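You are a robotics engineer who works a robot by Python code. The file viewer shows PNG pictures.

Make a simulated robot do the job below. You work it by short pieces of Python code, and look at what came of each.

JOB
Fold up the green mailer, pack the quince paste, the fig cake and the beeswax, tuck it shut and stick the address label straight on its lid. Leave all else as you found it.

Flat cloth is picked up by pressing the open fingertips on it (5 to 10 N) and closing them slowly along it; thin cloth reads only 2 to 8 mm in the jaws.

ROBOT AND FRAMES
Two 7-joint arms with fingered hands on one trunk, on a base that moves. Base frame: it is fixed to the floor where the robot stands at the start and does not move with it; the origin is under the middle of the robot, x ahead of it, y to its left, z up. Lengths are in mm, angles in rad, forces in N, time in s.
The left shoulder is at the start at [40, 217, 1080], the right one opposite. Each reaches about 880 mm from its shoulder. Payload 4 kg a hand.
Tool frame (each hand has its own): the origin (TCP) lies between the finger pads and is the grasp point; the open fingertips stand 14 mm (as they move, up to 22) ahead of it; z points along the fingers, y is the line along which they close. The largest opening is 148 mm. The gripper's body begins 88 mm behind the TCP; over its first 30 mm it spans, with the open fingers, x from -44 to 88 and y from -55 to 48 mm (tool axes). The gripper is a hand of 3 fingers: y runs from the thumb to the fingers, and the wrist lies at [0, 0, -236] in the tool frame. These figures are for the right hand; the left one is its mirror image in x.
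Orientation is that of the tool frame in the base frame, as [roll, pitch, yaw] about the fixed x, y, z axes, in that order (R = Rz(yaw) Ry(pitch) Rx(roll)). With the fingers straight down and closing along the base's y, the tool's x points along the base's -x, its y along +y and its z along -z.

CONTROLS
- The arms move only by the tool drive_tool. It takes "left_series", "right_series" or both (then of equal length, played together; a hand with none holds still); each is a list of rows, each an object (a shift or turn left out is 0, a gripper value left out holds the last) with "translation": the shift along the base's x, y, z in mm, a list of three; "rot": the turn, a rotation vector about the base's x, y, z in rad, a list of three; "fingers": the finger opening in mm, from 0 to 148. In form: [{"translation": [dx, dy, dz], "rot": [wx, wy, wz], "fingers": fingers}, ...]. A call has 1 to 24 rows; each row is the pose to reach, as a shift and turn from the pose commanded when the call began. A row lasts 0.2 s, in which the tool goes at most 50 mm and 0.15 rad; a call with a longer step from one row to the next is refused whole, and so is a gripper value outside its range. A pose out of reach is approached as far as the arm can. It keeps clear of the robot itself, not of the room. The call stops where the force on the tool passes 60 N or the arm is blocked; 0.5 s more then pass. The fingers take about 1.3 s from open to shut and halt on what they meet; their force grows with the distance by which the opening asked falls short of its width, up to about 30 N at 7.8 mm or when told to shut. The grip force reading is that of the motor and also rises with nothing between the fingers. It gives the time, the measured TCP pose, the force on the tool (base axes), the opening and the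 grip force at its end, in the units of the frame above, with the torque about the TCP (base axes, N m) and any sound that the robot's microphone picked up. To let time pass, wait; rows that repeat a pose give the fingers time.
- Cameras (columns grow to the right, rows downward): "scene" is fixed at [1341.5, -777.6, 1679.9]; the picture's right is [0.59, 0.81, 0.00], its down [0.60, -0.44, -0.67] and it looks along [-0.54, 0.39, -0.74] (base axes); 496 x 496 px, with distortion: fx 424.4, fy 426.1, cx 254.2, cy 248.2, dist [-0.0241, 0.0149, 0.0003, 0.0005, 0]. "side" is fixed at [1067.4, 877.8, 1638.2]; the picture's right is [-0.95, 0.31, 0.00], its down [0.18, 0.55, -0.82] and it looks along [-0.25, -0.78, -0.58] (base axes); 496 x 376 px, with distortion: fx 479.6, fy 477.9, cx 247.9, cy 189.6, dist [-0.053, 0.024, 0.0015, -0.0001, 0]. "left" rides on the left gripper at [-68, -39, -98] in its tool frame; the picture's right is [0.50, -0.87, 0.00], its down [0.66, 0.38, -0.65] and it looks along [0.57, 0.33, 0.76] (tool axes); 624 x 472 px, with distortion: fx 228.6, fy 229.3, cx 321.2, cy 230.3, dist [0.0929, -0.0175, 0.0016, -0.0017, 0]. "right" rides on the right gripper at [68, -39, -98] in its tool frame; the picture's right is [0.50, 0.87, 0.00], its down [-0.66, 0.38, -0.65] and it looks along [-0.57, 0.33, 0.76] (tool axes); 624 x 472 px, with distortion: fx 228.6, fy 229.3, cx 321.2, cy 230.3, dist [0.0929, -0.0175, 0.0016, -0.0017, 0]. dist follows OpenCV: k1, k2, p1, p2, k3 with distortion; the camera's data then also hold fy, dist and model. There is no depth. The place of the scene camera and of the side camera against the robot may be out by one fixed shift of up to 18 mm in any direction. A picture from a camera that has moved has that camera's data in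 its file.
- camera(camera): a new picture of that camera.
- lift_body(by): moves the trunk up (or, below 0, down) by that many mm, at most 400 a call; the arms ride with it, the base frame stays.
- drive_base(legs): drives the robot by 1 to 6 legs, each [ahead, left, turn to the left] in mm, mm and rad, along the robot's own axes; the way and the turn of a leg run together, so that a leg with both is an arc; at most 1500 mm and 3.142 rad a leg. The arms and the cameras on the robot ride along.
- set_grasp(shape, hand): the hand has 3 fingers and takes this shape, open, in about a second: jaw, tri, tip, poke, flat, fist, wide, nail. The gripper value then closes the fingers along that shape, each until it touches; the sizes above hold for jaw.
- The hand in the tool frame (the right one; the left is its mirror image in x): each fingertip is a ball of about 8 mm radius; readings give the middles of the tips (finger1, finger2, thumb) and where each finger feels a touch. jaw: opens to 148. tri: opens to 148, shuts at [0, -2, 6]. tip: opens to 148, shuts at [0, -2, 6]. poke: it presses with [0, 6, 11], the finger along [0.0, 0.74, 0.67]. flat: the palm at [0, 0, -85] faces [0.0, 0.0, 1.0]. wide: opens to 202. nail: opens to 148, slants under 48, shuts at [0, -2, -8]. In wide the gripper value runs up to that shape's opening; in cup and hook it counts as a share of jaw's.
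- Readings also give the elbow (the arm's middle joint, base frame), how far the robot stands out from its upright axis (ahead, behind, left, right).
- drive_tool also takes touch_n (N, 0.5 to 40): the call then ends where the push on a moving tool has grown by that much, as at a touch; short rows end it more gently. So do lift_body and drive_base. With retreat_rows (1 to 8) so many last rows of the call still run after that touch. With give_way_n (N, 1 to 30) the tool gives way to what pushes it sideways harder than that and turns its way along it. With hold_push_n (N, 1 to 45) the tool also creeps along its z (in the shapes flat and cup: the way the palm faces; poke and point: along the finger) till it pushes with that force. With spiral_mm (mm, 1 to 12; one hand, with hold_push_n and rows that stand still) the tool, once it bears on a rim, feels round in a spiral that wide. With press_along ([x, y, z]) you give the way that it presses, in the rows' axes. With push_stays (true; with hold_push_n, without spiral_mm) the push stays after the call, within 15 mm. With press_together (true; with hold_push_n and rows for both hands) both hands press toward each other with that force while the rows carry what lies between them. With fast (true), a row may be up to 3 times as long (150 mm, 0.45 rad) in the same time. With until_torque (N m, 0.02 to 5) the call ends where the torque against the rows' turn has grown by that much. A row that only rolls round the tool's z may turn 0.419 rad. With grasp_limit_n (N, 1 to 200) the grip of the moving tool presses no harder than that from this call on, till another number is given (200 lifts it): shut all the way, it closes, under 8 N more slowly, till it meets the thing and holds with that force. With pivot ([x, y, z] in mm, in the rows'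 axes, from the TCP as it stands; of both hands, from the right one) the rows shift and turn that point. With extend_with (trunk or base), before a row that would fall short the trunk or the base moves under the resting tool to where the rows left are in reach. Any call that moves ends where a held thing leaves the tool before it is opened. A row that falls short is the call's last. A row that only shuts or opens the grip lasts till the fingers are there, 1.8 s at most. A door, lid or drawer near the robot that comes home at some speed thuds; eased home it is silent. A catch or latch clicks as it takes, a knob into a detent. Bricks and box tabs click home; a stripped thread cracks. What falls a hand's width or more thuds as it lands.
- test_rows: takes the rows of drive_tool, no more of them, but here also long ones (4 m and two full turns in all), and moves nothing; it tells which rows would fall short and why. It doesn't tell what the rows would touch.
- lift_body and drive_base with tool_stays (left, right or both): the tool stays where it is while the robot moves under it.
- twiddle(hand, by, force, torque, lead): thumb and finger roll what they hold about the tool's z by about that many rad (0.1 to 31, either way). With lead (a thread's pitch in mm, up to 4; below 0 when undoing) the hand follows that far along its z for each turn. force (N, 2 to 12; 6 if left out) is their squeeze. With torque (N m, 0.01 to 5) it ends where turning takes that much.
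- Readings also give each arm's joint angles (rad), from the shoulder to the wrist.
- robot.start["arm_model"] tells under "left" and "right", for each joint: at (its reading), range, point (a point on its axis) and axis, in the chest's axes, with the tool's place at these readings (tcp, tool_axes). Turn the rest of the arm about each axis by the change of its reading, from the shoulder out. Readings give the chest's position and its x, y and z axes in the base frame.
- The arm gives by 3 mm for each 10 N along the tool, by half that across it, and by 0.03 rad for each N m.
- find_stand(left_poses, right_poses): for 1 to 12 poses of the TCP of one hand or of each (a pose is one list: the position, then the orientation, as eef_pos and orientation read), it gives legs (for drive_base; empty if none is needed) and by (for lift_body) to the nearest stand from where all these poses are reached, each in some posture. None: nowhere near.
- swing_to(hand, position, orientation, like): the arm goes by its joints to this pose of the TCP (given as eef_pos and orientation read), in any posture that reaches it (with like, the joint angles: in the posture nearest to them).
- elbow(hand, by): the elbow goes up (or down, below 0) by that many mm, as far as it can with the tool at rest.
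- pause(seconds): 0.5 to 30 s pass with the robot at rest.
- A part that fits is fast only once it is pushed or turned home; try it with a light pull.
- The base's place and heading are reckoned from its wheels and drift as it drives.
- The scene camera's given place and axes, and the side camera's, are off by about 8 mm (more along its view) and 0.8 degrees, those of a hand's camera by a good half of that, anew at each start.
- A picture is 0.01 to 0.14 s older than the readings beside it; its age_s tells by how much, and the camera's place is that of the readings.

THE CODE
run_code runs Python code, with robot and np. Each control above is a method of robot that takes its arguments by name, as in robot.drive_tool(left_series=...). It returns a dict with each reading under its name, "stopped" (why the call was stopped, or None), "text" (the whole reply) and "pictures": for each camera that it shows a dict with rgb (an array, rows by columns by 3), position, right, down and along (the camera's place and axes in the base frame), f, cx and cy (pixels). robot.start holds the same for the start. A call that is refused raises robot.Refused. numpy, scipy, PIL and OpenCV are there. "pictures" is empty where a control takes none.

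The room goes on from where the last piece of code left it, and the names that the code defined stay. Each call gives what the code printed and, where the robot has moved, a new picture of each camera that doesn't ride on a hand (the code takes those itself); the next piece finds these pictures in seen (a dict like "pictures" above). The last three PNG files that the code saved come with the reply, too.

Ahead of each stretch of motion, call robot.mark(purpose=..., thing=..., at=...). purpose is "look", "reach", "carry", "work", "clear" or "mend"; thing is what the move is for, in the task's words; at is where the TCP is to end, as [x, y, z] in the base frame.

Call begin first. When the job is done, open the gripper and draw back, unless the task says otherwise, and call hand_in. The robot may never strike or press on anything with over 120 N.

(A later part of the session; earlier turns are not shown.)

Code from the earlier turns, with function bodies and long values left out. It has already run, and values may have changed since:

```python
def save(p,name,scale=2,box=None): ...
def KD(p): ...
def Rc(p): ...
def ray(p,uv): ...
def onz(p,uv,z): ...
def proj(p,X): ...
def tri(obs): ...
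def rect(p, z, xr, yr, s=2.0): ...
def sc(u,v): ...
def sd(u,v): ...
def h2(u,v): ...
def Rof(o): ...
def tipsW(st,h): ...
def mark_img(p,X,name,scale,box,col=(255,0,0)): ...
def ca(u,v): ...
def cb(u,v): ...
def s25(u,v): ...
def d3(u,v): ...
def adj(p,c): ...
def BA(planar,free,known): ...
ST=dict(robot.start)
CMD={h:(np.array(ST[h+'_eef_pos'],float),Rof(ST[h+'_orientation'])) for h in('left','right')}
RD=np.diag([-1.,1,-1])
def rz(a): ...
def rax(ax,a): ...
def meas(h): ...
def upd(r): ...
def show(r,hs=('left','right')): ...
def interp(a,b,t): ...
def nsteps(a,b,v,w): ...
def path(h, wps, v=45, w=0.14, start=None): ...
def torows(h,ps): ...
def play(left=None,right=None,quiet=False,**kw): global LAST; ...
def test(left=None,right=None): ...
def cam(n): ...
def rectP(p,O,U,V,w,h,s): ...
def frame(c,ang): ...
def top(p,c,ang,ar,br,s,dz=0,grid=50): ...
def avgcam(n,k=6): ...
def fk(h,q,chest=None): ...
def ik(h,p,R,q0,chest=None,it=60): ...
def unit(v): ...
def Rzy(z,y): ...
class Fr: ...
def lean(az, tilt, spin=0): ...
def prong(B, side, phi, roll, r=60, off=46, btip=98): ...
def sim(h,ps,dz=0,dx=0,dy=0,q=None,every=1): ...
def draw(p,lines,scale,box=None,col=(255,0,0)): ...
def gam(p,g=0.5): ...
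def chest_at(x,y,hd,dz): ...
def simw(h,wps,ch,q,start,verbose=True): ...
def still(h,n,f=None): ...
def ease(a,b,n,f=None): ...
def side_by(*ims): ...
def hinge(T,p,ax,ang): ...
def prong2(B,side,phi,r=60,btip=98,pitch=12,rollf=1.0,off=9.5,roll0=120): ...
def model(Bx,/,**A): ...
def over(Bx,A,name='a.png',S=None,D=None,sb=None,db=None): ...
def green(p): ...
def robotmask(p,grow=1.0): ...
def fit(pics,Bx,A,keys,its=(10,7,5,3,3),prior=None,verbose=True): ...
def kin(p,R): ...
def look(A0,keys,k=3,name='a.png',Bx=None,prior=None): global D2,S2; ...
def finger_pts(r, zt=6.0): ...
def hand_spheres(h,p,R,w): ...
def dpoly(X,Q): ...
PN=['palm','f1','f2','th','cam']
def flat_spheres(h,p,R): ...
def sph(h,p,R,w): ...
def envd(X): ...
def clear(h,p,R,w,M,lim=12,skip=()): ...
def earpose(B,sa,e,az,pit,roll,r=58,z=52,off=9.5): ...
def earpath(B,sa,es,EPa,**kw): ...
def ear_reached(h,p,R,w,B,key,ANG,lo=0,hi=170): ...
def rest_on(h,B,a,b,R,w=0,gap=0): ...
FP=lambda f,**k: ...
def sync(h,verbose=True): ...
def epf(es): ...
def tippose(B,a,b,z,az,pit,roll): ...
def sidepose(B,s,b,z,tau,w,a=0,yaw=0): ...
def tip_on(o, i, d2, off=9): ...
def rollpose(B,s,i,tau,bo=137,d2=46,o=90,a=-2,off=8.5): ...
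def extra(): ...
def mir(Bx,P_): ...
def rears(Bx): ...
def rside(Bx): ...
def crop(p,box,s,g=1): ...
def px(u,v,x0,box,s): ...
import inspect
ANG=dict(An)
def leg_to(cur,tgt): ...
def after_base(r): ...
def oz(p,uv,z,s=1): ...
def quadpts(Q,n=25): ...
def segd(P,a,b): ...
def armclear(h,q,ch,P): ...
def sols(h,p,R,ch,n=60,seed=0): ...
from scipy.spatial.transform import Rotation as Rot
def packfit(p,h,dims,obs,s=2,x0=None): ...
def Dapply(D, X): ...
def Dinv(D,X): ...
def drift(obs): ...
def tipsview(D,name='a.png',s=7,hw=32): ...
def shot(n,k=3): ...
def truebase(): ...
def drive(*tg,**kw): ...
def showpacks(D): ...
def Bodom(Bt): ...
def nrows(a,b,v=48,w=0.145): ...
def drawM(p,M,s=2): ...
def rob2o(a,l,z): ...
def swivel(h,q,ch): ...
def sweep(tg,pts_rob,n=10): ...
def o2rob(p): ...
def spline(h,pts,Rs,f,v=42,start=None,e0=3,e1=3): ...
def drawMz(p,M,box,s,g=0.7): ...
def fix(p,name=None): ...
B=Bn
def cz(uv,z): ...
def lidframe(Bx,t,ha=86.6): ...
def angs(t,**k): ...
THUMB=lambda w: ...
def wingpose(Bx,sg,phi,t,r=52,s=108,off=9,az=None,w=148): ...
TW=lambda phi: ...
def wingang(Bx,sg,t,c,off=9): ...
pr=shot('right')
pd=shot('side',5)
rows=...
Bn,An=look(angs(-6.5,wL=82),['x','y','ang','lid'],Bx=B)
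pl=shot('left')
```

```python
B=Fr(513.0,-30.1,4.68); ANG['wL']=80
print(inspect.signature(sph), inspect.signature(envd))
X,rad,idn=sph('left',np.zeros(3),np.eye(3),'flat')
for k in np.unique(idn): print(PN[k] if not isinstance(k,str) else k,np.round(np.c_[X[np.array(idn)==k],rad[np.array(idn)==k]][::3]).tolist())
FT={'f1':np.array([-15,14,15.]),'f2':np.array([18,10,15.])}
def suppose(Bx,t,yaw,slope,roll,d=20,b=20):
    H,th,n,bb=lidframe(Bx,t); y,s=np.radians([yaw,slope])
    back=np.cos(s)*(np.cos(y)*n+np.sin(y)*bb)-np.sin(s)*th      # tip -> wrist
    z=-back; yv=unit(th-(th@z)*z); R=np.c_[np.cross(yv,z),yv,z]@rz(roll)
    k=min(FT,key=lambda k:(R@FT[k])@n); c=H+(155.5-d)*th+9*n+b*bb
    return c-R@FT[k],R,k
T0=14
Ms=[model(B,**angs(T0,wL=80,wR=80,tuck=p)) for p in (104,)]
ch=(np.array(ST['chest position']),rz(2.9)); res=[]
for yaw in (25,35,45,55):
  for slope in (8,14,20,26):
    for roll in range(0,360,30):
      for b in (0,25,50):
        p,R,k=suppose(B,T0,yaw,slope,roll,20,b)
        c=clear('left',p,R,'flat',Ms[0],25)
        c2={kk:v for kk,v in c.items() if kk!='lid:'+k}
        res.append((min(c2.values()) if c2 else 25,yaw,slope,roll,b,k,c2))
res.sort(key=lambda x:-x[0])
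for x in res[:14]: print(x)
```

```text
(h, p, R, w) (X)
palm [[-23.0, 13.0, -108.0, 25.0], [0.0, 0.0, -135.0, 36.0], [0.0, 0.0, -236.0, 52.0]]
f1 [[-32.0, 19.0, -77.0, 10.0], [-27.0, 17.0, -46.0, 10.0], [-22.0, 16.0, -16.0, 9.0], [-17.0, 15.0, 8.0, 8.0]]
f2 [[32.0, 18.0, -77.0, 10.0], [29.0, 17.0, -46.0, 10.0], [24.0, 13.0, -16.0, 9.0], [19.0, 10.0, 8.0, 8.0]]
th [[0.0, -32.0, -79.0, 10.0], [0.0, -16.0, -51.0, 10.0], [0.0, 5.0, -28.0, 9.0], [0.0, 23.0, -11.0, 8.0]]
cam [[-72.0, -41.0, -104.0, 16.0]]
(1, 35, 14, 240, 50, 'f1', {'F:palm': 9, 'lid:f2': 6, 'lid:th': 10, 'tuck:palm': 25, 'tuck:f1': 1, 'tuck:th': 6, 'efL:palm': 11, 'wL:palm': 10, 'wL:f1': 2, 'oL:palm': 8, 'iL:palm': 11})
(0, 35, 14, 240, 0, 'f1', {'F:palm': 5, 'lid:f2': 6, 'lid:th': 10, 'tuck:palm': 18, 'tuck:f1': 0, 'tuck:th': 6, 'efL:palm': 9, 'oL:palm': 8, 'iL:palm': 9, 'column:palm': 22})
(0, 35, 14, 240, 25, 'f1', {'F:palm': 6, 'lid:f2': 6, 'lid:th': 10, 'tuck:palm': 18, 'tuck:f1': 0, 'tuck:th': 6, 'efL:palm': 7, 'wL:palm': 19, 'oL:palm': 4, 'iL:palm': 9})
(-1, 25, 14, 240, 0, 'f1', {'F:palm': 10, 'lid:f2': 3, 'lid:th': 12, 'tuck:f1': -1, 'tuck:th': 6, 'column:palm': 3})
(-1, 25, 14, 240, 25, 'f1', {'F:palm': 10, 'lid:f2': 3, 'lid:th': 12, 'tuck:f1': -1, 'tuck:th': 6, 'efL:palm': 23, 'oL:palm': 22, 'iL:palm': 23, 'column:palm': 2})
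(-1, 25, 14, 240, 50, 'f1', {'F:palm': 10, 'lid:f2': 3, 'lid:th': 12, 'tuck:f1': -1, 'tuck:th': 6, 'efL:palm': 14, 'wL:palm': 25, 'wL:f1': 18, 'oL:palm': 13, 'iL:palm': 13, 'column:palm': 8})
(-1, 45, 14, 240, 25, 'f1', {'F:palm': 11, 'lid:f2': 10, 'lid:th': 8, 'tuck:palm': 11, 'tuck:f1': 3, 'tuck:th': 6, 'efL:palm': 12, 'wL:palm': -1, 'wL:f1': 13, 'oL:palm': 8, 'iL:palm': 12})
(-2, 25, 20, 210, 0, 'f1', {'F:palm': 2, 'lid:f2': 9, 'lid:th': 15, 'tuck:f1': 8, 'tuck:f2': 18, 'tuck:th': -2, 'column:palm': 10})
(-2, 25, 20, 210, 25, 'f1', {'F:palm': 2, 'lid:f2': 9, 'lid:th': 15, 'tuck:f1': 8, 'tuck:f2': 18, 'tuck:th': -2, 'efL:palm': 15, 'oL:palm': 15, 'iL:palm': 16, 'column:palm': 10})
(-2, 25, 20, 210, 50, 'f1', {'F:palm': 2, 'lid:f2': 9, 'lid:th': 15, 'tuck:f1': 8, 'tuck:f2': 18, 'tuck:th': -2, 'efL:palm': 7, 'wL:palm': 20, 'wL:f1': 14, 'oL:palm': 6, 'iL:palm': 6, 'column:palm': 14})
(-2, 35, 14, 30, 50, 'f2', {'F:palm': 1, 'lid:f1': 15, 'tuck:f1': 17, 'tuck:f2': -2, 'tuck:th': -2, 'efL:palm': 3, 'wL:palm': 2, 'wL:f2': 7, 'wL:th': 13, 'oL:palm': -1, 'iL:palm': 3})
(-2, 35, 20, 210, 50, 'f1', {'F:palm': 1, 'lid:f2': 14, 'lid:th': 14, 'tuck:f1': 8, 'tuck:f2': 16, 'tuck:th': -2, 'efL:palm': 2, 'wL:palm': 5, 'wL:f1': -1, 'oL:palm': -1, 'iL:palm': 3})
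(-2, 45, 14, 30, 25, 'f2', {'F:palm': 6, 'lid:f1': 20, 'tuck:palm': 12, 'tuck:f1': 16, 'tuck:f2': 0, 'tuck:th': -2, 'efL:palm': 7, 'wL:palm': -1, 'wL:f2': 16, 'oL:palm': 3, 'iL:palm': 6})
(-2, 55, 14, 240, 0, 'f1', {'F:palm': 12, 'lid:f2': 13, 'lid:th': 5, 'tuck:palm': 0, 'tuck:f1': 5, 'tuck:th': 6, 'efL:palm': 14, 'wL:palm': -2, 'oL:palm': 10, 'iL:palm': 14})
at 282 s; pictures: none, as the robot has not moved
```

```python
T0=12
M88=model(B,**angs(T0,wL=80,wR=80,tuck=88)); res=[]
for yaw in (30,36,42,48):
  for slope in (0,5,10):
    for roll in range(0,360,20):
      for b in (0,20,40):
        p,R,k=suppose(B,T0,yaw,slope,roll,20,b)
        c=clear('left',p,R,'flat',M88,25)
        c2={kk:v for kk,v in c.items() if kk!='lid:'+k}
        res.append((min([v+(5 if kk.startswith('lid:') else 0) for kk,v in c2.items()]) if c2 else 25,yaw,slope,roll,b,k,c2))
res.sort(key=lambda x:-x[0])
for x in res[:16]:
    p,R,k=suppose(B,T0,*x[1:4],20,x[4]); S=[q for q in sols('left',p,R,ch,8)]
    print(x,np.round(B.loc(p-236*R[:,2])),[np.round(q,1).tolist() for q in S[-2:]])
print(ST['left_joint angles'])
```

```text
(11, 30, 10, 220, 40, 'f1', {'lid:f2': 11, 'lid:th': 16, 'tuck:f1': 11, 'tuck:th': 12, 'wL:palm': 19, 'wL:f1': 16, 'column:palm': 11}) [-161.  146.  121.] [[-0.2, -0.4, 0.1, 2.0, -1.9, 0.9, -2.7], [-0.2, -0.4, 0.1, 2.0, -1.9, 0.9, -2.7]]
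(11, 30, 10, 240, 40, 'f1', {'lid:f2': 6, 'lid:th': 13, 'tuck:f1': 11, 'tuck:th': 22, 'wL:palm': 21, 'wL:f1': 20, 'column:palm': 13}) [-158.  146.  115.] [[-0.2, -0.1, -0.1, 2.0, -1.6, 0.5, -3.0], [-0.2, -0.1, -0.1, 2.0, -1.6, 0.5, -3.0]]
(11, 36, 10, 220, 0, 'f1', {'lid:f2': 14, 'lid:th': 16, 'tuck:palm': 24, 'tuck:f1': 11, 'tuck:th': 12, 'column:palm': 16}) [-149.  129.  124.] [[-0.1, -0.4, 0.1, 2.0, -1.9, 0.9, -2.7], [-0.1, -0.4, 0.1, 2.0, -1.9, 0.9, -2.7]]
(11, 36, 10, 220, 20, 'f1', {'lid:f2': 14, 'lid:th': 16, 'tuck:palm': 24, 'tuck:f1': 11, 'tuck:th': 12, 'wL:palm': 18, 'column:palm': 23}) [-149.  149.  124.] [[-0.1, -0.4, 0.1, 2.0, -1.9, 1.0, -2.7], [-0.1, -0.4, 0.1, 2.0, -1.9, 1.0, -2.7]]
(11, 36, 10, 240, 0, 'f1', {'F:palm': 22, 'lid:f2': 8, 'lid:th': 11, 'tuck:palm': 24, 'tuck:f1': 11, 'tuck:th': 22, 'efL:palm': 24, 'oL:palm': 22, 'iL:palm': 24, 'column:palm': 19}) [-146.  129.  117.] [[-0.1, -0.2, -0.1, 2.0, -1.8, 0.7, -3.0], [-0.1, -0.2, -0.1, 2.0, -1.8, 0.7, -3.0]]
(11, 36, 10, 240, 20, 'f1', {'F:palm': 22, 'lid:f2': 8, 'lid:th': 11, 'tuck:palm': 24, 'tuck:f1': 11, 'tuck:th': 22, 'efL:palm': 24, 'wL:palm': 21, 'oL:palm': 21, 'iL:palm': 25}) [-146.  149.  117.] [[-0.1, -0.2, 0.0, 2.0, -1.8, 0.8, -3.0], [-0.1, -0.2, 0.0, 2.0, -1.8, 0.8, -3.0]]
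(11, 36, 10, 240, 40, 'f1', {'lid:f2': 8, 'lid:th': 11, 'tuck:f1': 11, 'tuck:th': 22, 'wL:palm': 11, 'wL:f1': 11}) [-146.  169.  117.] [[-0.1, -0.3, 0.1, 2.0, -1.8, 0.9, -3.0], [-0.1, -0.3, 0.1, 2.0, -1.8, 0.9, -3.0]]
(11, 42, 10, 220, 0, 'f1', {'F:palm': 24, 'lid:f2': 16, 'lid:th': 15, 'tuck:palm': 19, 'tuck:f1': 11, 'tuck:th': 11, 'wL:palm': 20, 'oL:palm': 23}) [-135.  150.  127.] [[-0.1, -0.4, 0.2, 2.0, -2.0, 1.1, -2.7], [-0.1, -0.4, 0.2, 2.0, -2.0, 1.2, -2.7]]
(11, 42, 10, 240, 0, 'f1', {'F:palm': 17, 'lid:f2': 10, 'lid:th': 10, 'tuck:palm': 19, 'tuck:f1': 11, 'tuck:th': 22, 'efL:palm': 19, 'wL:palm': 23, 'oL:palm': 16, 'iL:palm': 19}) [-132.  150.  120.] [[-0.1, -0.3, 0.1, 1.9, -1.9, 1.0, -3.0], [-0.1, -0.3, 0.1, 1.9, -1.9, 1.0, -3.0]]
(10, 48, 10, 240, 0, 'f1', {'F:palm': 18, 'lid:f2': 12, 'lid:th': 8, 'tuck:palm': 14, 'tuck:f1': 11, 'tuck:th': 22, 'efL:palm': 20, 'wL:palm': 10, 'oL:palm': 17, 'iL:palm': 20}) [-115.  170.  124.] [[-0.0, -0.3, 0.1, 1.9, -2.0, 1.2, -3.0], [-0.0, -0.3, 0.1, 1.9, -2.0, 1.2, -3.0]]
(9, 30, 10, 40, 0, 'f2', {'F:palm': 12, 'lid:f1': 11, 'tuck:f2': 9, 'tuck:th': 13, 'efL:palm': 18, 'oL:palm': 17, 'iL:palm': 18, 'column:palm': 15}) [-148.  116.  104.] [[-0.1, -0.4, 0.0, 1.9, -1.8, 0.8, 0.4]]
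(9, 30, 10, 40, 20, 'f2', {'F:palm': 12, 'lid:f1': 11, 'tuck:f2': 9, 'tuck:th': 13, 'efL:palm': 14, 'wL:palm': 25, 'oL:palm': 12, 'iL:palm': 15, 'column:palm': 19}) [-148.  136.  104.] [[-0.1, -0.4, 0.1, 1.9, -1.8, 0.9, 0.4]]
(9, 30, 10, 40, 40, 'f2', {'F:palm': 12, 'lid:f1': 11, 'tuck:f2': 9, 'tuck:th': 13, 'efL:palm': 14, 'wL:palm': 12, 'wL:th': 20, 'oL:palm': 12, 'iL:palm': 13}) [-148.  156.  104.] [[-0.1, -0.4, 0.2, 1.9, -1.8, 0.9, 0.4]]
(8, 30, 10, 60, 0, 'f2', {'F:palm': 9, 'lid:f1': 6, 'tuck:f2': 8, 'tuck:th': 22, 'efL:palm': 13, 'oL:palm': 12, 'iL:palm': 13, 'column:palm': 20}) [-144.  122.  103.] [[-0.1, -0.4, 0.1, 1.9, -1.8, 0.8, 0.0]]
(8, 30, 10, 60, 20, 'f2', {'F:palm': 9, 'lid:f1': 6, 'tuck:f2': 8, 'tuck:th': 22, 'efL:palm': 11, 'wL:palm': 13, 'oL:palm': 8, 'iL:palm': 12}) [-144.  142.  103.] [[-0.1, -0.4, 0.1, 1.9, -1.8, 0.9, 0.0]]
(8, 42, 10, 240, 20, 'f1', {'F:palm': 22, 'lid:f2': 10, 'lid:th': 10, 'tuck:palm': 19, 'tuck:f1': 11, 'tuck:th': 22, 'efL:palm': 24, 'wL:palm': 8, 'wL:f1': 22, 'oL:palm': 21, 'iL:palm': 25}) [-132.  170.  120.] [[-0.1, -0.3, 0.1, 2.0, -1.9, 1.1, -3.0], [-0.1, -0.3, 0.1, 2.0, -1.9, 1.1, -3.0]]
[1.862, 0.658, -2.025, 1.651, -1.803, 1.527, -1.47]
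at 282 s; pictures: none, as the robot has not moved
```

```python
for roll in (40,220):
    p,R,k=suppose(B,T0,40,10,roll,20,8)
    th_=min(range(-180,180,5),key=lambda a:Rot.from_matrix(R@(B.R@rz(a)@RD).T).magnitude())
    print(roll,'best pin yaw',th_,'cam az',th_-30,np.round(B.loc(p)),np.round(B.R.T@R,2).tolist())
    for q in sols('left',p,R,ch,60):
        if q[5]>0 and q[2]<0.3 and q[4]<0: print('   ',np.round(q,2),np.round(B.loc(fk('left',q,ch)[2][3])))
```

```text
40 best pin yaw -180 cam az -210 [ 41.  10. 185.] [[0.27, -0.66, 0.7], [0.66, -0.41, -0.63], [0.7, 0.63, 0.33]]
    [ 0.    0.23 -0.42  1.89 -0.96  0.27  0.25] [-369.  289.   73.]
    [-0.06 -0.37  0.2   1.89 -1.95  1.15  0.41] [-396.   94.   88.]
    [-0.06 -0.37  0.21  1.89 -1.96  1.15  0.41] [-395.   94.   88.]
220 best pin yaw 0 cam az -30 [ 26.   2. 203.] [[-0.27, 0.66, 0.7], [-0.66, 0.41, -0.63], [-0.7, -0.63, 0.33]]
    [ 0.05  0.33 -0.58  1.98 -0.03  0.09  2.61] [-356.  323.   83.]
    [ 0.05  0.33 -0.58  1.98 -0.05  0.09  2.63] [-356.  323.   83.]
    [ 0.04  0.33 -0.57  1.98 -0.19  0.09  2.77] [-357.  321.   82.]
    [ 0.03  0.31 -0.55  1.98 -0.41  0.1   2.97] [-360.  317.   81.]
    [ 0.03  0.31 -0.55  1.98 -0.41  0.1   2.97] [-360.  317.   81.]
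    [ 0.02  0.29 -0.52  1.98 -0.77  0.12 -2.97] [-365.  309.   78.]
    [ 0.01  0.28 -0.5   1.98 -0.88  0.14 -2.88] [-368.  305.   77.]
    [-0.1  -0.37  0.15  1.98 -1.99  1.11 -2.66] [-410.   92.   89.]
    [-0.1  -0.37  0.15  1.98 -1.99  1.11 -2.66] [-410.   92.   89.]
    [-0.1  -0.37  0.15  1.98 -1.99  1.11 -2.66] [-410.   92.   89.]
    [-0.1  -0.37  0.15  1.98 -1.99  1.11 -2.66] [-410.   92.   89.]
    [-0.1  -0.37  0.15  1.98 -1.99  1.11 -2.66] [-410.   92.   89.]
at 282 s; pictures: none, as the robot has not moved
```

```python
for roll in (40,220):
    p,R,k=suppose(B,T0,40,10,roll,20,8); print(roll)
    seen_=[]
    for q in sols('left',p,R,ch,150):
        if any(np.abs(q-s).max()<0.25 for s in seen_): continue
        seen_.append(q)
        if q[2]<0.3 and q[0]>-0.3: print('   ',np.round(q,2),np.round(B.loc(fk('left',q,ch)[2][3])))
```

```text
40
    [ 1.33  0.36 -2.53  1.89 -0.53 -2.    2.25] [-67. 324. 326.]
    [ 1.22  0.48 -2.33  1.89 -0.76 -1.74  2.06] [-91. 361. 299.]
    [ 1.07  0.58 -2.09  1.89 -0.96 -1.48  1.9 ] [-123.  390.  265.]
    [ 0.77  0.66 -1.66  1.89 -1.24 -1.08  1.72] [-183.  413.  210.]
    [ 0.39  0.6  -1.11  1.89 -1.61 -0.61  1.63] [-263.  399.  143.]
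    [ 0.17  0.46 -0.77  1.89 -2.12 -0.29  1.85] [-317.  362.  105.]
    [ 0.12  0.4  -0.67  1.89 -2.53 -0.21  2.18] [-334.  344.   94.]
    [ 0.09  0.37 -0.62  1.89 -2.81 -0.19  2.43] [-341.  335.   89.]
    [-0.04  0.11 -0.29  1.89  2.05 -0.43 -2.46] [-385.  252.   67.]
    [-0.08 -0.13 -0.04  1.89  1.86 -0.79 -2.22] [-401.  172.   69.]
    [-0.06 -0.36  0.2   1.89  1.82 -1.14 -2.11] [-396.   96.   87.]
    [ 1.33  0.36 -2.54  1.89  1.28  2.01 -2.22] [-67. 324. 326.]
    [ 1.13  0.54 -2.19  1.89  1.32  1.59 -2.12] [-109.  379.  279.]
    [ 0.89  0.64 -1.83  1.89  1.33  1.23 -2.04] [-158.  407.  232.]
    [ 0.49  0.63 -1.26  1.89  1.27  0.74 -1.89] [-240.  408.  162.]
    [ 0.27  0.54 -0.94  1.89  1.12  0.45 -1.69] [-290.  383.  123.]
    [ 0.14  0.43 -0.71  1.89  0.7   0.24 -1.25] [-327.  352.   98.]
    [ 0.09  0.36 -0.61  1.89  0.17  0.18 -0.74] [-342.  333.   88.]
    [ 0.06  0.33 -0.56  1.89 -0.17  0.18 -0.42] [-350.  322.   84.]
    [ 0.01  0.24 -0.44  1.89 -0.9   0.26  0.21] [-368.  292.   74.]
    [-0.04  0.1  -0.28  1.89 -1.34  0.44  0.48] [-386.  249.   67.]
    [-0.06 -0.37  0.2   1.89 -1.95  1.15  0.41] [-396.   94.   88.]
220
code11:29: RuntimeWarning: divide by zero encountered in scalar divide
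  q=np.clip(q+dq*min(1,0.25/np.abs(dq).max()),lo,hi)
    [ 1.35  0.36 -2.53  1.98 -0.5  -2.04 -0.95] [-64. 322. 334.]
    [ 1.14  0.55 -2.18  1.98 -0.85 -1.59 -1.26] [-108.  381.  282.]
    [ 0.95  0.63 -1.91  1.98 -1.03 -1.32 -1.42] [-147.  404.  244.]
    [ 0.65  0.66 -1.5   1.98 -1.25 -0.95 -1.58] [-207.  415.  190.]
    [ 0.47  0.63 -1.24  1.98 -1.39 -0.72 -1.65] [-246.  407.  158.]
    [ 0.28  0.55 -0.97  1.98 -1.58 -0.46 -1.7 ] [-290.  387.  125.]
    [ 0.08  0.38 -0.65  1.98 -2.35 -0.13 -1.21] [-344.  338.   89.]
    [ 0.06  0.35 -0.61  1.98 -2.75 -0.1  -0.84] [-351.  329.   86.]
    [ 0.04  0.32 -0.56  1.98  2.83 -0.1  -0.17] [-359.  318.   81.]
    [-0.05  0.16 -0.37  1.98  1.9  -0.31  0.79] [-388.  266.   69.]
    [-0.11 -0.21 -0.    1.98  1.76 -0.87  1.04] [-414.  143.   74.]
    [ 1.36  0.35 -2.54  1.98  1.27  2.05  0.83] [-63. 321. 334.]
    [ 1.06  0.59 -2.07  1.98  1.36  1.47  0.96] [-124.  392.  266.]
    [ 0.89  0.64 -1.81  1.98  1.38  1.23  1.  ] [-160.  409.  231.]
    [ 0.44  0.62 -1.2   1.98  1.37  0.68  1.13] [-252.  406.  154.]
    [ 0.1   0.4  -0.67  1.98  0.86  0.15  1.73] [-340.  342.   92.]
    [ 0.07  0.37 -0.63  1.98  0.59  0.11  2.  ] [-347.  334.   88.]
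    [ 0.05  0.33 -0.58  1.98 -0.03  0.09  2.61] [-356.  323.   83.]
    [ 0.03  0.31 -0.55  1.98 -0.41  0.1   2.97] [-360.  317.   81.]
    [ 0.02  0.29 -0.52  1.98 -0.77  0.12 -2.97] [-365.  309.   78.]
    [-0.05  0.13 -0.34  1.98 -1.44  0.35 -2.5 ] [-391.  259.   68.]
    [-0.11 -0.09 -0.12  1.98 -1.72  0.68 -2.51] [-411.  185.   67.]
    [-0.11 -0.33  0.11  1.98 -1.95  1.05 -2.63] [-412.  105.   84.]
at 282 s; pictures: none, as the robot has not moved
```

```python
sync('right',False); sync('left',False)
pR,RR=meas('right'); print(np.round(B.loc(CMD['right'][0])),np.round(B.loc(pR)))
M=model(B,**angs(-6.7))
pinL=(B.p(28,44,21+14),B.R@rz(-45)@RD)
qs0=wingpose(B,-1,0,-6.7,off=22)
rowsR=spline('right',[pR+[0,0,25],B.p(12,-60,125),B.p(5,-175,205),B.p(70,-282,245),qs0[0]+B.R@[0,-22,32],qs0[0]],[RR,RR,B.R@rz(62)@RD,B.R@rz(85)@RD,qs0[1],qs0[1]],[15,15,20,90,140,148,148],v=40)
rowsL=spline('left',[B.p(40,232,205),B.p(-35,195,205),B.p(-35,85,175),B.p(15,46,115),pinL[0]+[0,0,8]],[CMD['left'][1],B.R@rz(-30)@RD,pinL[1],pinL[1],pinL[1]],[148,120,55,10,8,8],v=33)
n=max(len(rowsL),len(rowsR)); rowsL=[rowsL[0]]*0+rowsL+[rowsL[-1]]*(n-len(rowsL)); rowsR+=[rowsR[-1]]*(n-len(rowsR))
def hh(a,b):
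    X1,r1,_=sph('left',*a[:3]); X2,r2,_=sph('right',*b[:3]); return round((np.linalg.norm(X1[:,None]-X2[None],axis=2)-r1[:,None]-r2[None]).min())
for a,b in zip(rowsL,rowsR): print(np.round(B.loc(a[0])),round(a[2]),clear('left',*a,M,12),np.round(B.loc(b[0])),round(b[2]),clear('right',*b,M,12),hh(a,b))
t=test(left=rowsL+[rowsL[-1]]*4,right=rowsR+[wingpose(B,-1,p,TW(p))[:3] for p in (0,40,80,125)])
for phi in (60,90,125):
    p,R,w,c=wingpose(B,-1,phi,TW(phi)); M_=model(B,**angs(TW(phi),wR=phi)); print(phi,clear('right',p,R,w,M_,14),clear('left',*pinL,8,M_,14))
```

```text
[ 32. -56.  38.] [ 35. -55.  47.]
[ 79. 219. 198.] 144 {'wL:th': 12} [ 33. -56.  48.] 15 {} 147
[ 64. 226. 202.] 135 {} [ 35. -55.  67.] 15 {} 155
[ 43. 232. 205.] 122 {} [ 26. -56.  96.] 17 {} 162
[  9. 227. 205.] 98 {} [ 12. -62. 130.] 23 {} 165
[-24. 211. 205.] 73 {} [ 10. -85. 156.] 43 {} 164
[-35. 189. 205.] 52 {} [   8. -122.  179.] 63 {} 174
[-37. 159. 200.] 40 {} [   6. -162.  199.] 82 {} 176
[-37. 124. 191.] 27 {} [   8. -197.  215.] 99 {} 165
[-36.  93. 180.] 15 {} [  25. -239.  231.] 114 {} 164
[-29.  74. 166.] 10 {} [  50. -272.  242.] 129 {} 172
[ -7.  56. 144.] 9 {} [  80. -282.  245.] 141 {} 164
[ 13.  46. 119.] 8 {} [ 126. -274.  239.] 144 {} 155
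[22. 45. 92.] 8 {} [ 166. -258.  229.] 147 {} 152
[26. 44. 68.] 8 {'lid:f1': 10} [ 174. -244.  217.] 148 {'wR:f2': 12} 143
[28. 44. 52.] 8 {'B:f1': 8, 'lid:f1': 7} [ 174. -233.  199.] 148 {'wR:f2': 10} 132
[28. 44. 43.] 8 {'B:f1': 6, 'lid:f1': 6} [ 174. -227.  189.] 148 {'wR:f2': 9} 126
every row is in reach
left fingertips at the last pose, as now bent (base frame): [[618.0, 1.0, 819.0], [510.0, 93.0, 819.0], [483.0, -47.0, 818.0]]
right fingertips at the last pose, as now bent (base frame): [[593.0, -200.0, 978.0], [597.0, -185.0, 978.0], [608.0, -196.0, 977.0]]
60 {'wR:f2': -2} {'B:f1': 5, 'lid:palm': 7, 'lid:f1': 7, 'tuck:palm': 6}
90 {'wR:f2': -2} {'B:f1': 5, 'lid:palm': 12, 'lid:f1': 7}
125 {'wR:f2': -1} {'B:f1': 5, 'lid:f1': 7}
at 282 s; pictures: scene, side
```

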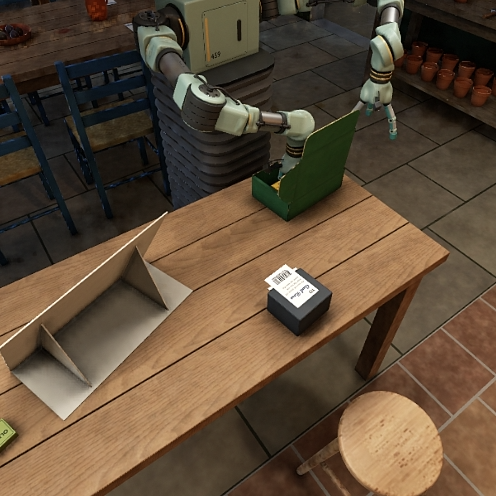

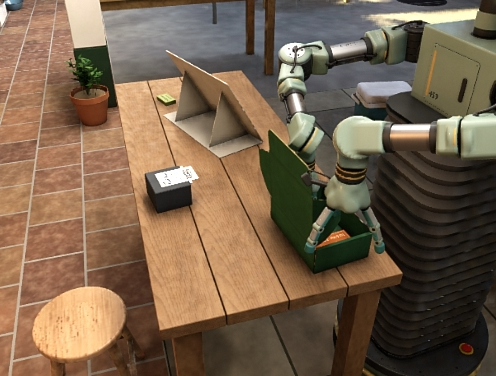

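```python
robot.mark(purpose='reach',thing='green mailer (right lid wing)',at=[float(x) for x in qs0[0]])
r=play(left=rowsL,right=rowsR); extra(); print(ST['left_elbow'],ST['right_elbow'],ST['left_joint angles'])
print([np.round(B.loc(t),1) for t in tipsW(ST,'left')])
pl=shot('left'); drawM(pl,M).save('l.png')
Bn,An=look(angs(-6.5),['x','y','ang','lid'],Bx=B)
```

```text
t 286.1 stopped: None
  left pos [539.5, 16.1, 824.1] ori [3.141, 0.0, 2.435] F [0.2, 0.1, 0.1] T [0.02, -0.02, 0.01] w 8.1 g 0.0
  right pos [705.4, -242.7, 970.8] ori [3.137, -0.003, -1.319] F [-0.1, -0.1, -0.1] T [-0.05, 0.01, -0.01] w 147.6 g 0.1
[]
[445.6, 247.6, 1191.5] [463.7, -382.7, 1267.7] [1.546, 0.276, -2.046, 1.648, -2.004, 1.286, -1.292]
[array([40.4, 40.4, 36.8]), array([27.1, 54.6, 36. ]), array([21.7, 35.2, 36.1])]
n 446 med 0.3 {'x': '512.8±0.3', 'y': '-30.4±0.4', 'ang': '4.6±0.2', 'lid': '-1.5±0.2'}
at 286 s; pictures: scene, side, l.png, a.png
```

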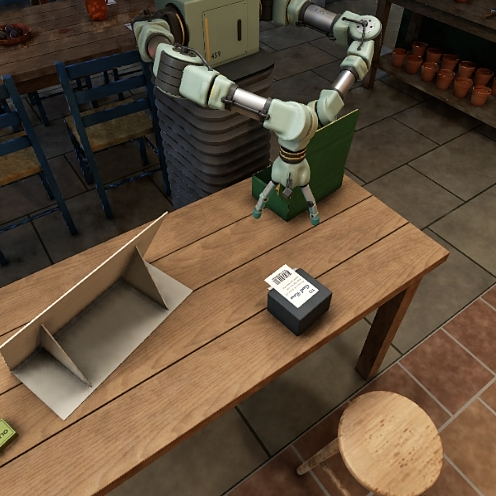

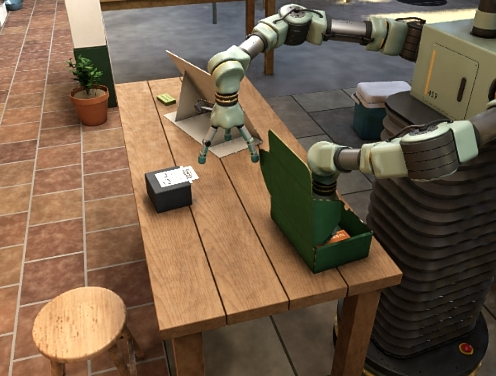

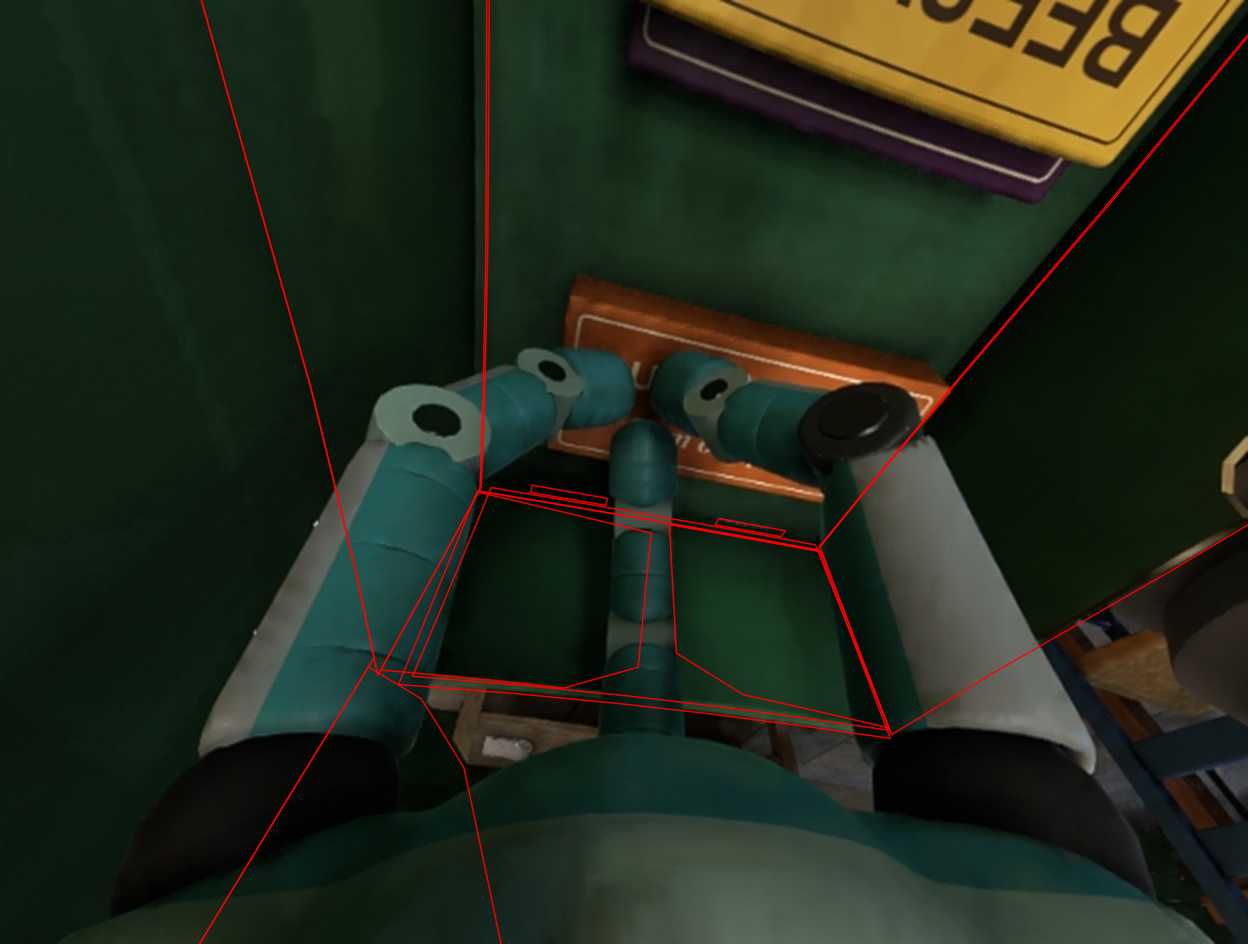

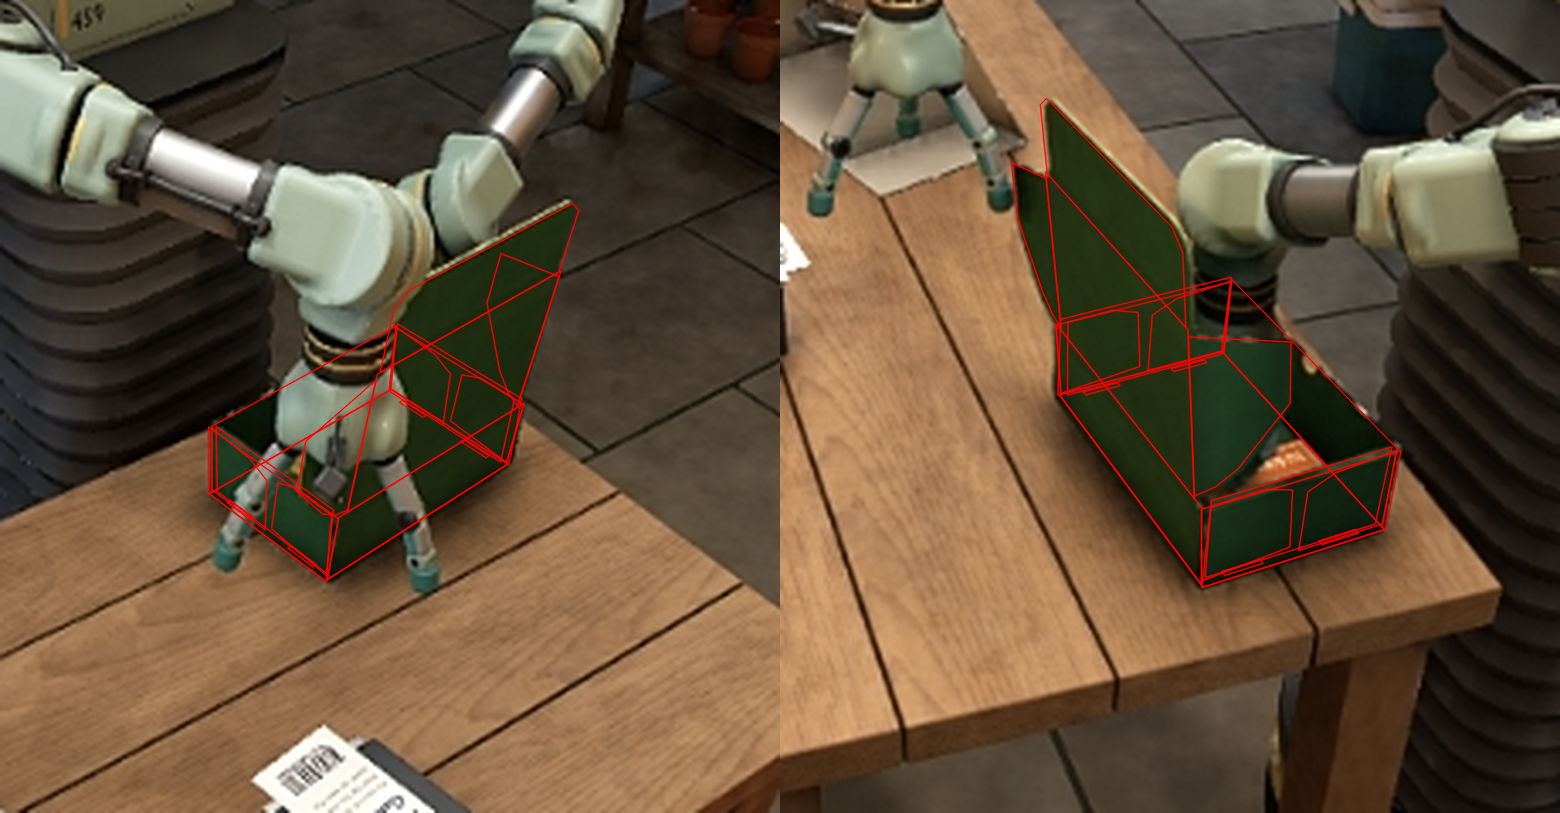

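```python
robot.mark(purpose='work',thing='green mailer (hold it down)',at=[float(x) for x in pinL[0]])
r=play(left=[(pinL[0]+[0,0,3],pinL[1],8),(pinL[0]+[0,0,0],pinL[1],8)]+[(pinL[0]+[0,0,0],pinL[1],8)]*2,hold_push_n=18,push_stays=True); extra()
print([np.round(B.loc(t),1) for t in tipsW(ST,'left')])
if ST['left_wrist_force'][2]>7:
    robot.mark(purpose='work',thing='green mailer (right lid wing)',at=[float(x) for x in wingpose(B,-1,126,-7.5)[0]])
    seq=[(0,-6.5,52),(6,-3,52),(12,0,52),(23,0,52),(35,0,52),(48,0,52),(62,0,52),(76,-1,51),(90,-3,50),(103,-5,49),(114,-6,48),(122,-7,47),(126,-7.5,47)]
    rows=[wingpose(B,-1,p,t,r=r_)[:3] for p,t,r_ in seq]
    r=play(right=rows); extra()
    Bn,An=look(angs(-7,wR=125),['x','y','ang','lid'],Bx=B)
    t_=An['lid']-90+An['B']; print('t',t_,wingang(Bn,-1,t_,tipsW(ST,'right')[1]), B.R.T@np.array(ST['right_wrist_force']), ST['left_wrist_force'])
    pr=shot('right'); drawM(pr,model(Bn,**An)).save('l.png')
```

```text
t 287.5 stopped: None
  left pos [538.4, 14.6, 815.3] ori [-3.141, 0.002, 2.434] F [-3.1, -0.1, 21.5] T [0.02, 0.17, 0.04] w 8.4 g 0.1
  > left_touch: [[-8.1, 4.5, 13.7], [9.5, 5.0, 14.2], [0.1, -12.8, 13.7]]
[]
[array([39.8, 39.4, 28.7]), array([26.2, 54.5, 29. ]), array([21.2, 34.5, 28.3])]
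t 290.7 stopped: None
  right pos [595.8, -195.3, 982.0] ori [3.133, -0.008, -1.838] F [-0.9, -2.4, -0.2] T [0.03, -0.01, 0.12] w 147.8 g 0.0
  > left_touch: [[-8.6, 5.0, 14.8], [9.4, 4.2, 15.3], [0.7, -13.1, 15.3]]
  > right_touch: [-, [-79.8, 41.0, 10.1], -]
[]
n 484 med 0.34 {'x': '512.8±0.3', 'y': '-29.6±0.4', 'ang': '4.2±0.2', 'lid': '-0.0±0.3'}
t -5.188666924438323 (np.float64(128.61641595509926), np.float64(46.618308848242265), np.float64(112.8479254818869)) [-1.093 -2.319 -0.2  ] [-0.6, 1.0, 17.8]
at 291 s; pictures: scene, side, a.png, l.png
```

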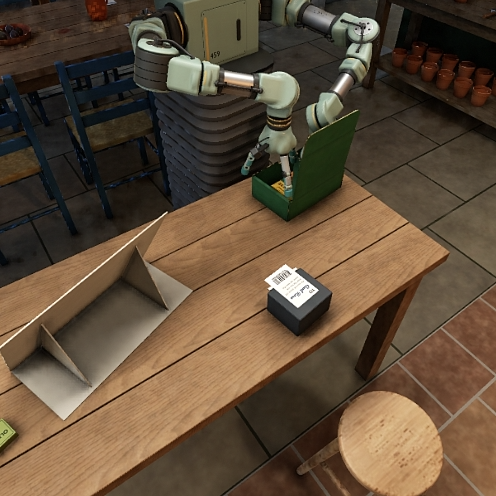

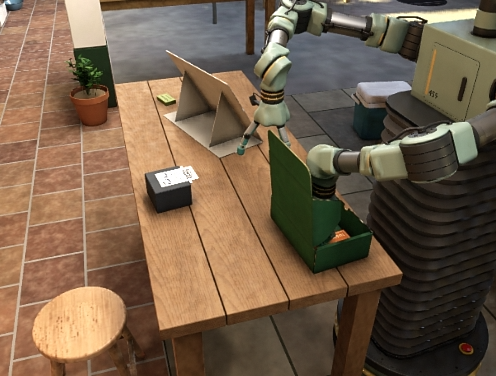

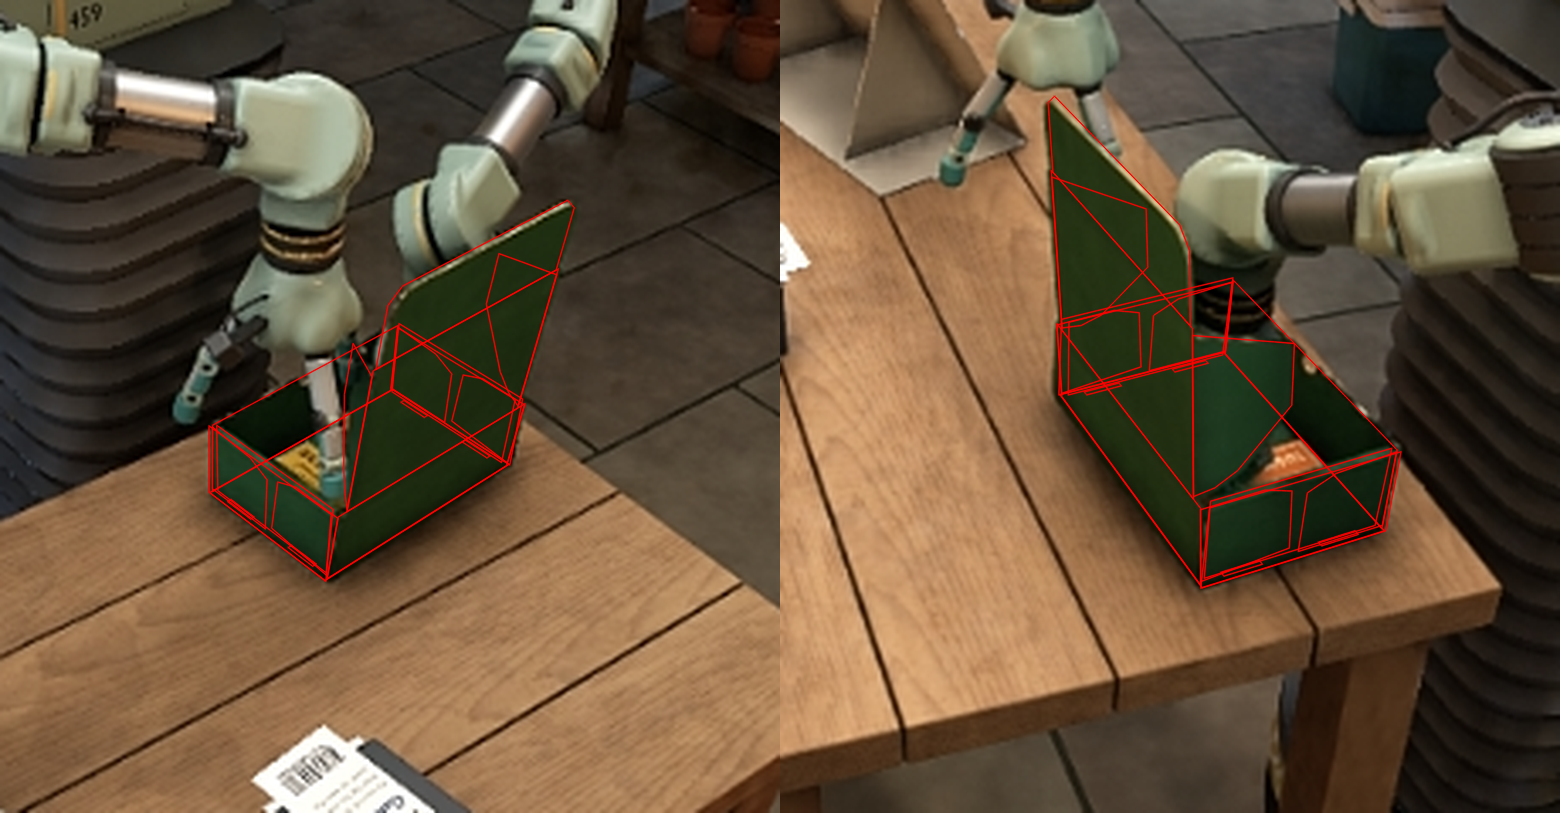

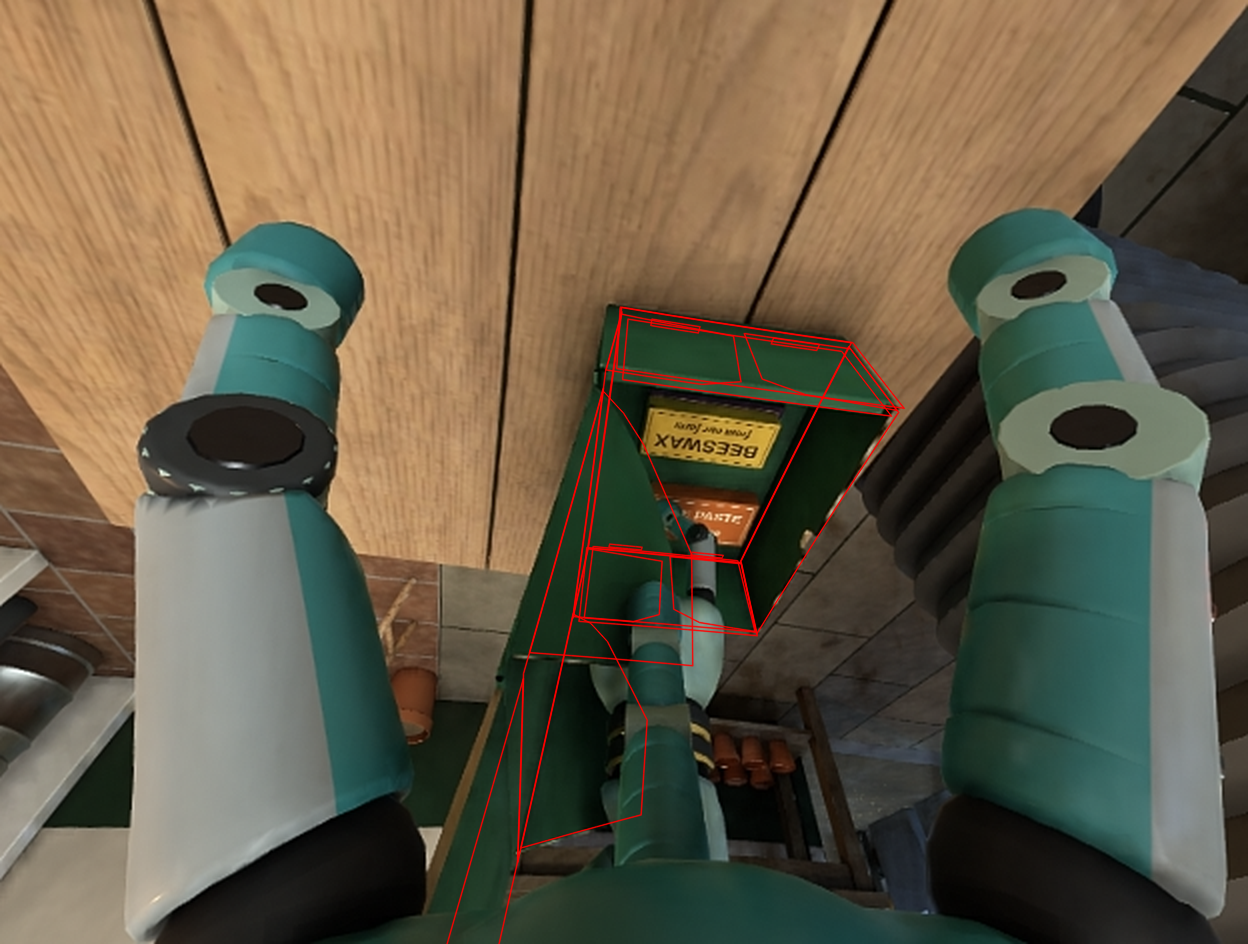

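```python
rows=[wingpose(B,-1,p,t,r=r_)[:3] for p,t,r_ in ((110,-7,49),(90,-7,50),(72,-7,52),(62,-7,52))]
r=play(right=rows); extra()
Bn,An=look(angs(-7,wR=80),['x','y','ang','lid','wR'],Bx=B)
pr=shot('right'); drawMz(pr,model(Bn,**An),(220,130,480,460),4,0.6).save('l.png')
pl=shot('left'); drawMz(pl,model(Bn,**An),(0,0,624,472),2,0.6).save('b.png')
```

```text
t 293.0 stopped: None
  right pos [624.4, -239.8, 978.1] ori [3.137, -0.005, -1.591] F [0.4, -0.5, 0.0] T [-0.02, -0.01, 0.01] w 147.9 g 0.1
  > left_touch: [[-8.8, 4.8, 15.7], [9.1, 3.5, 15.0], [1.7, -13.0, 15.1]]
[]
n 470 med 0.33 {'x': '512.7±0.3', 'y': '-30.3±0.4', 'ang': '4.4±0.2', 'lid': '0.3±0.3', 'wR': '82.3±4.4'}
at 293 s; pictures: scene, side, a.png, l.png, b.png
```

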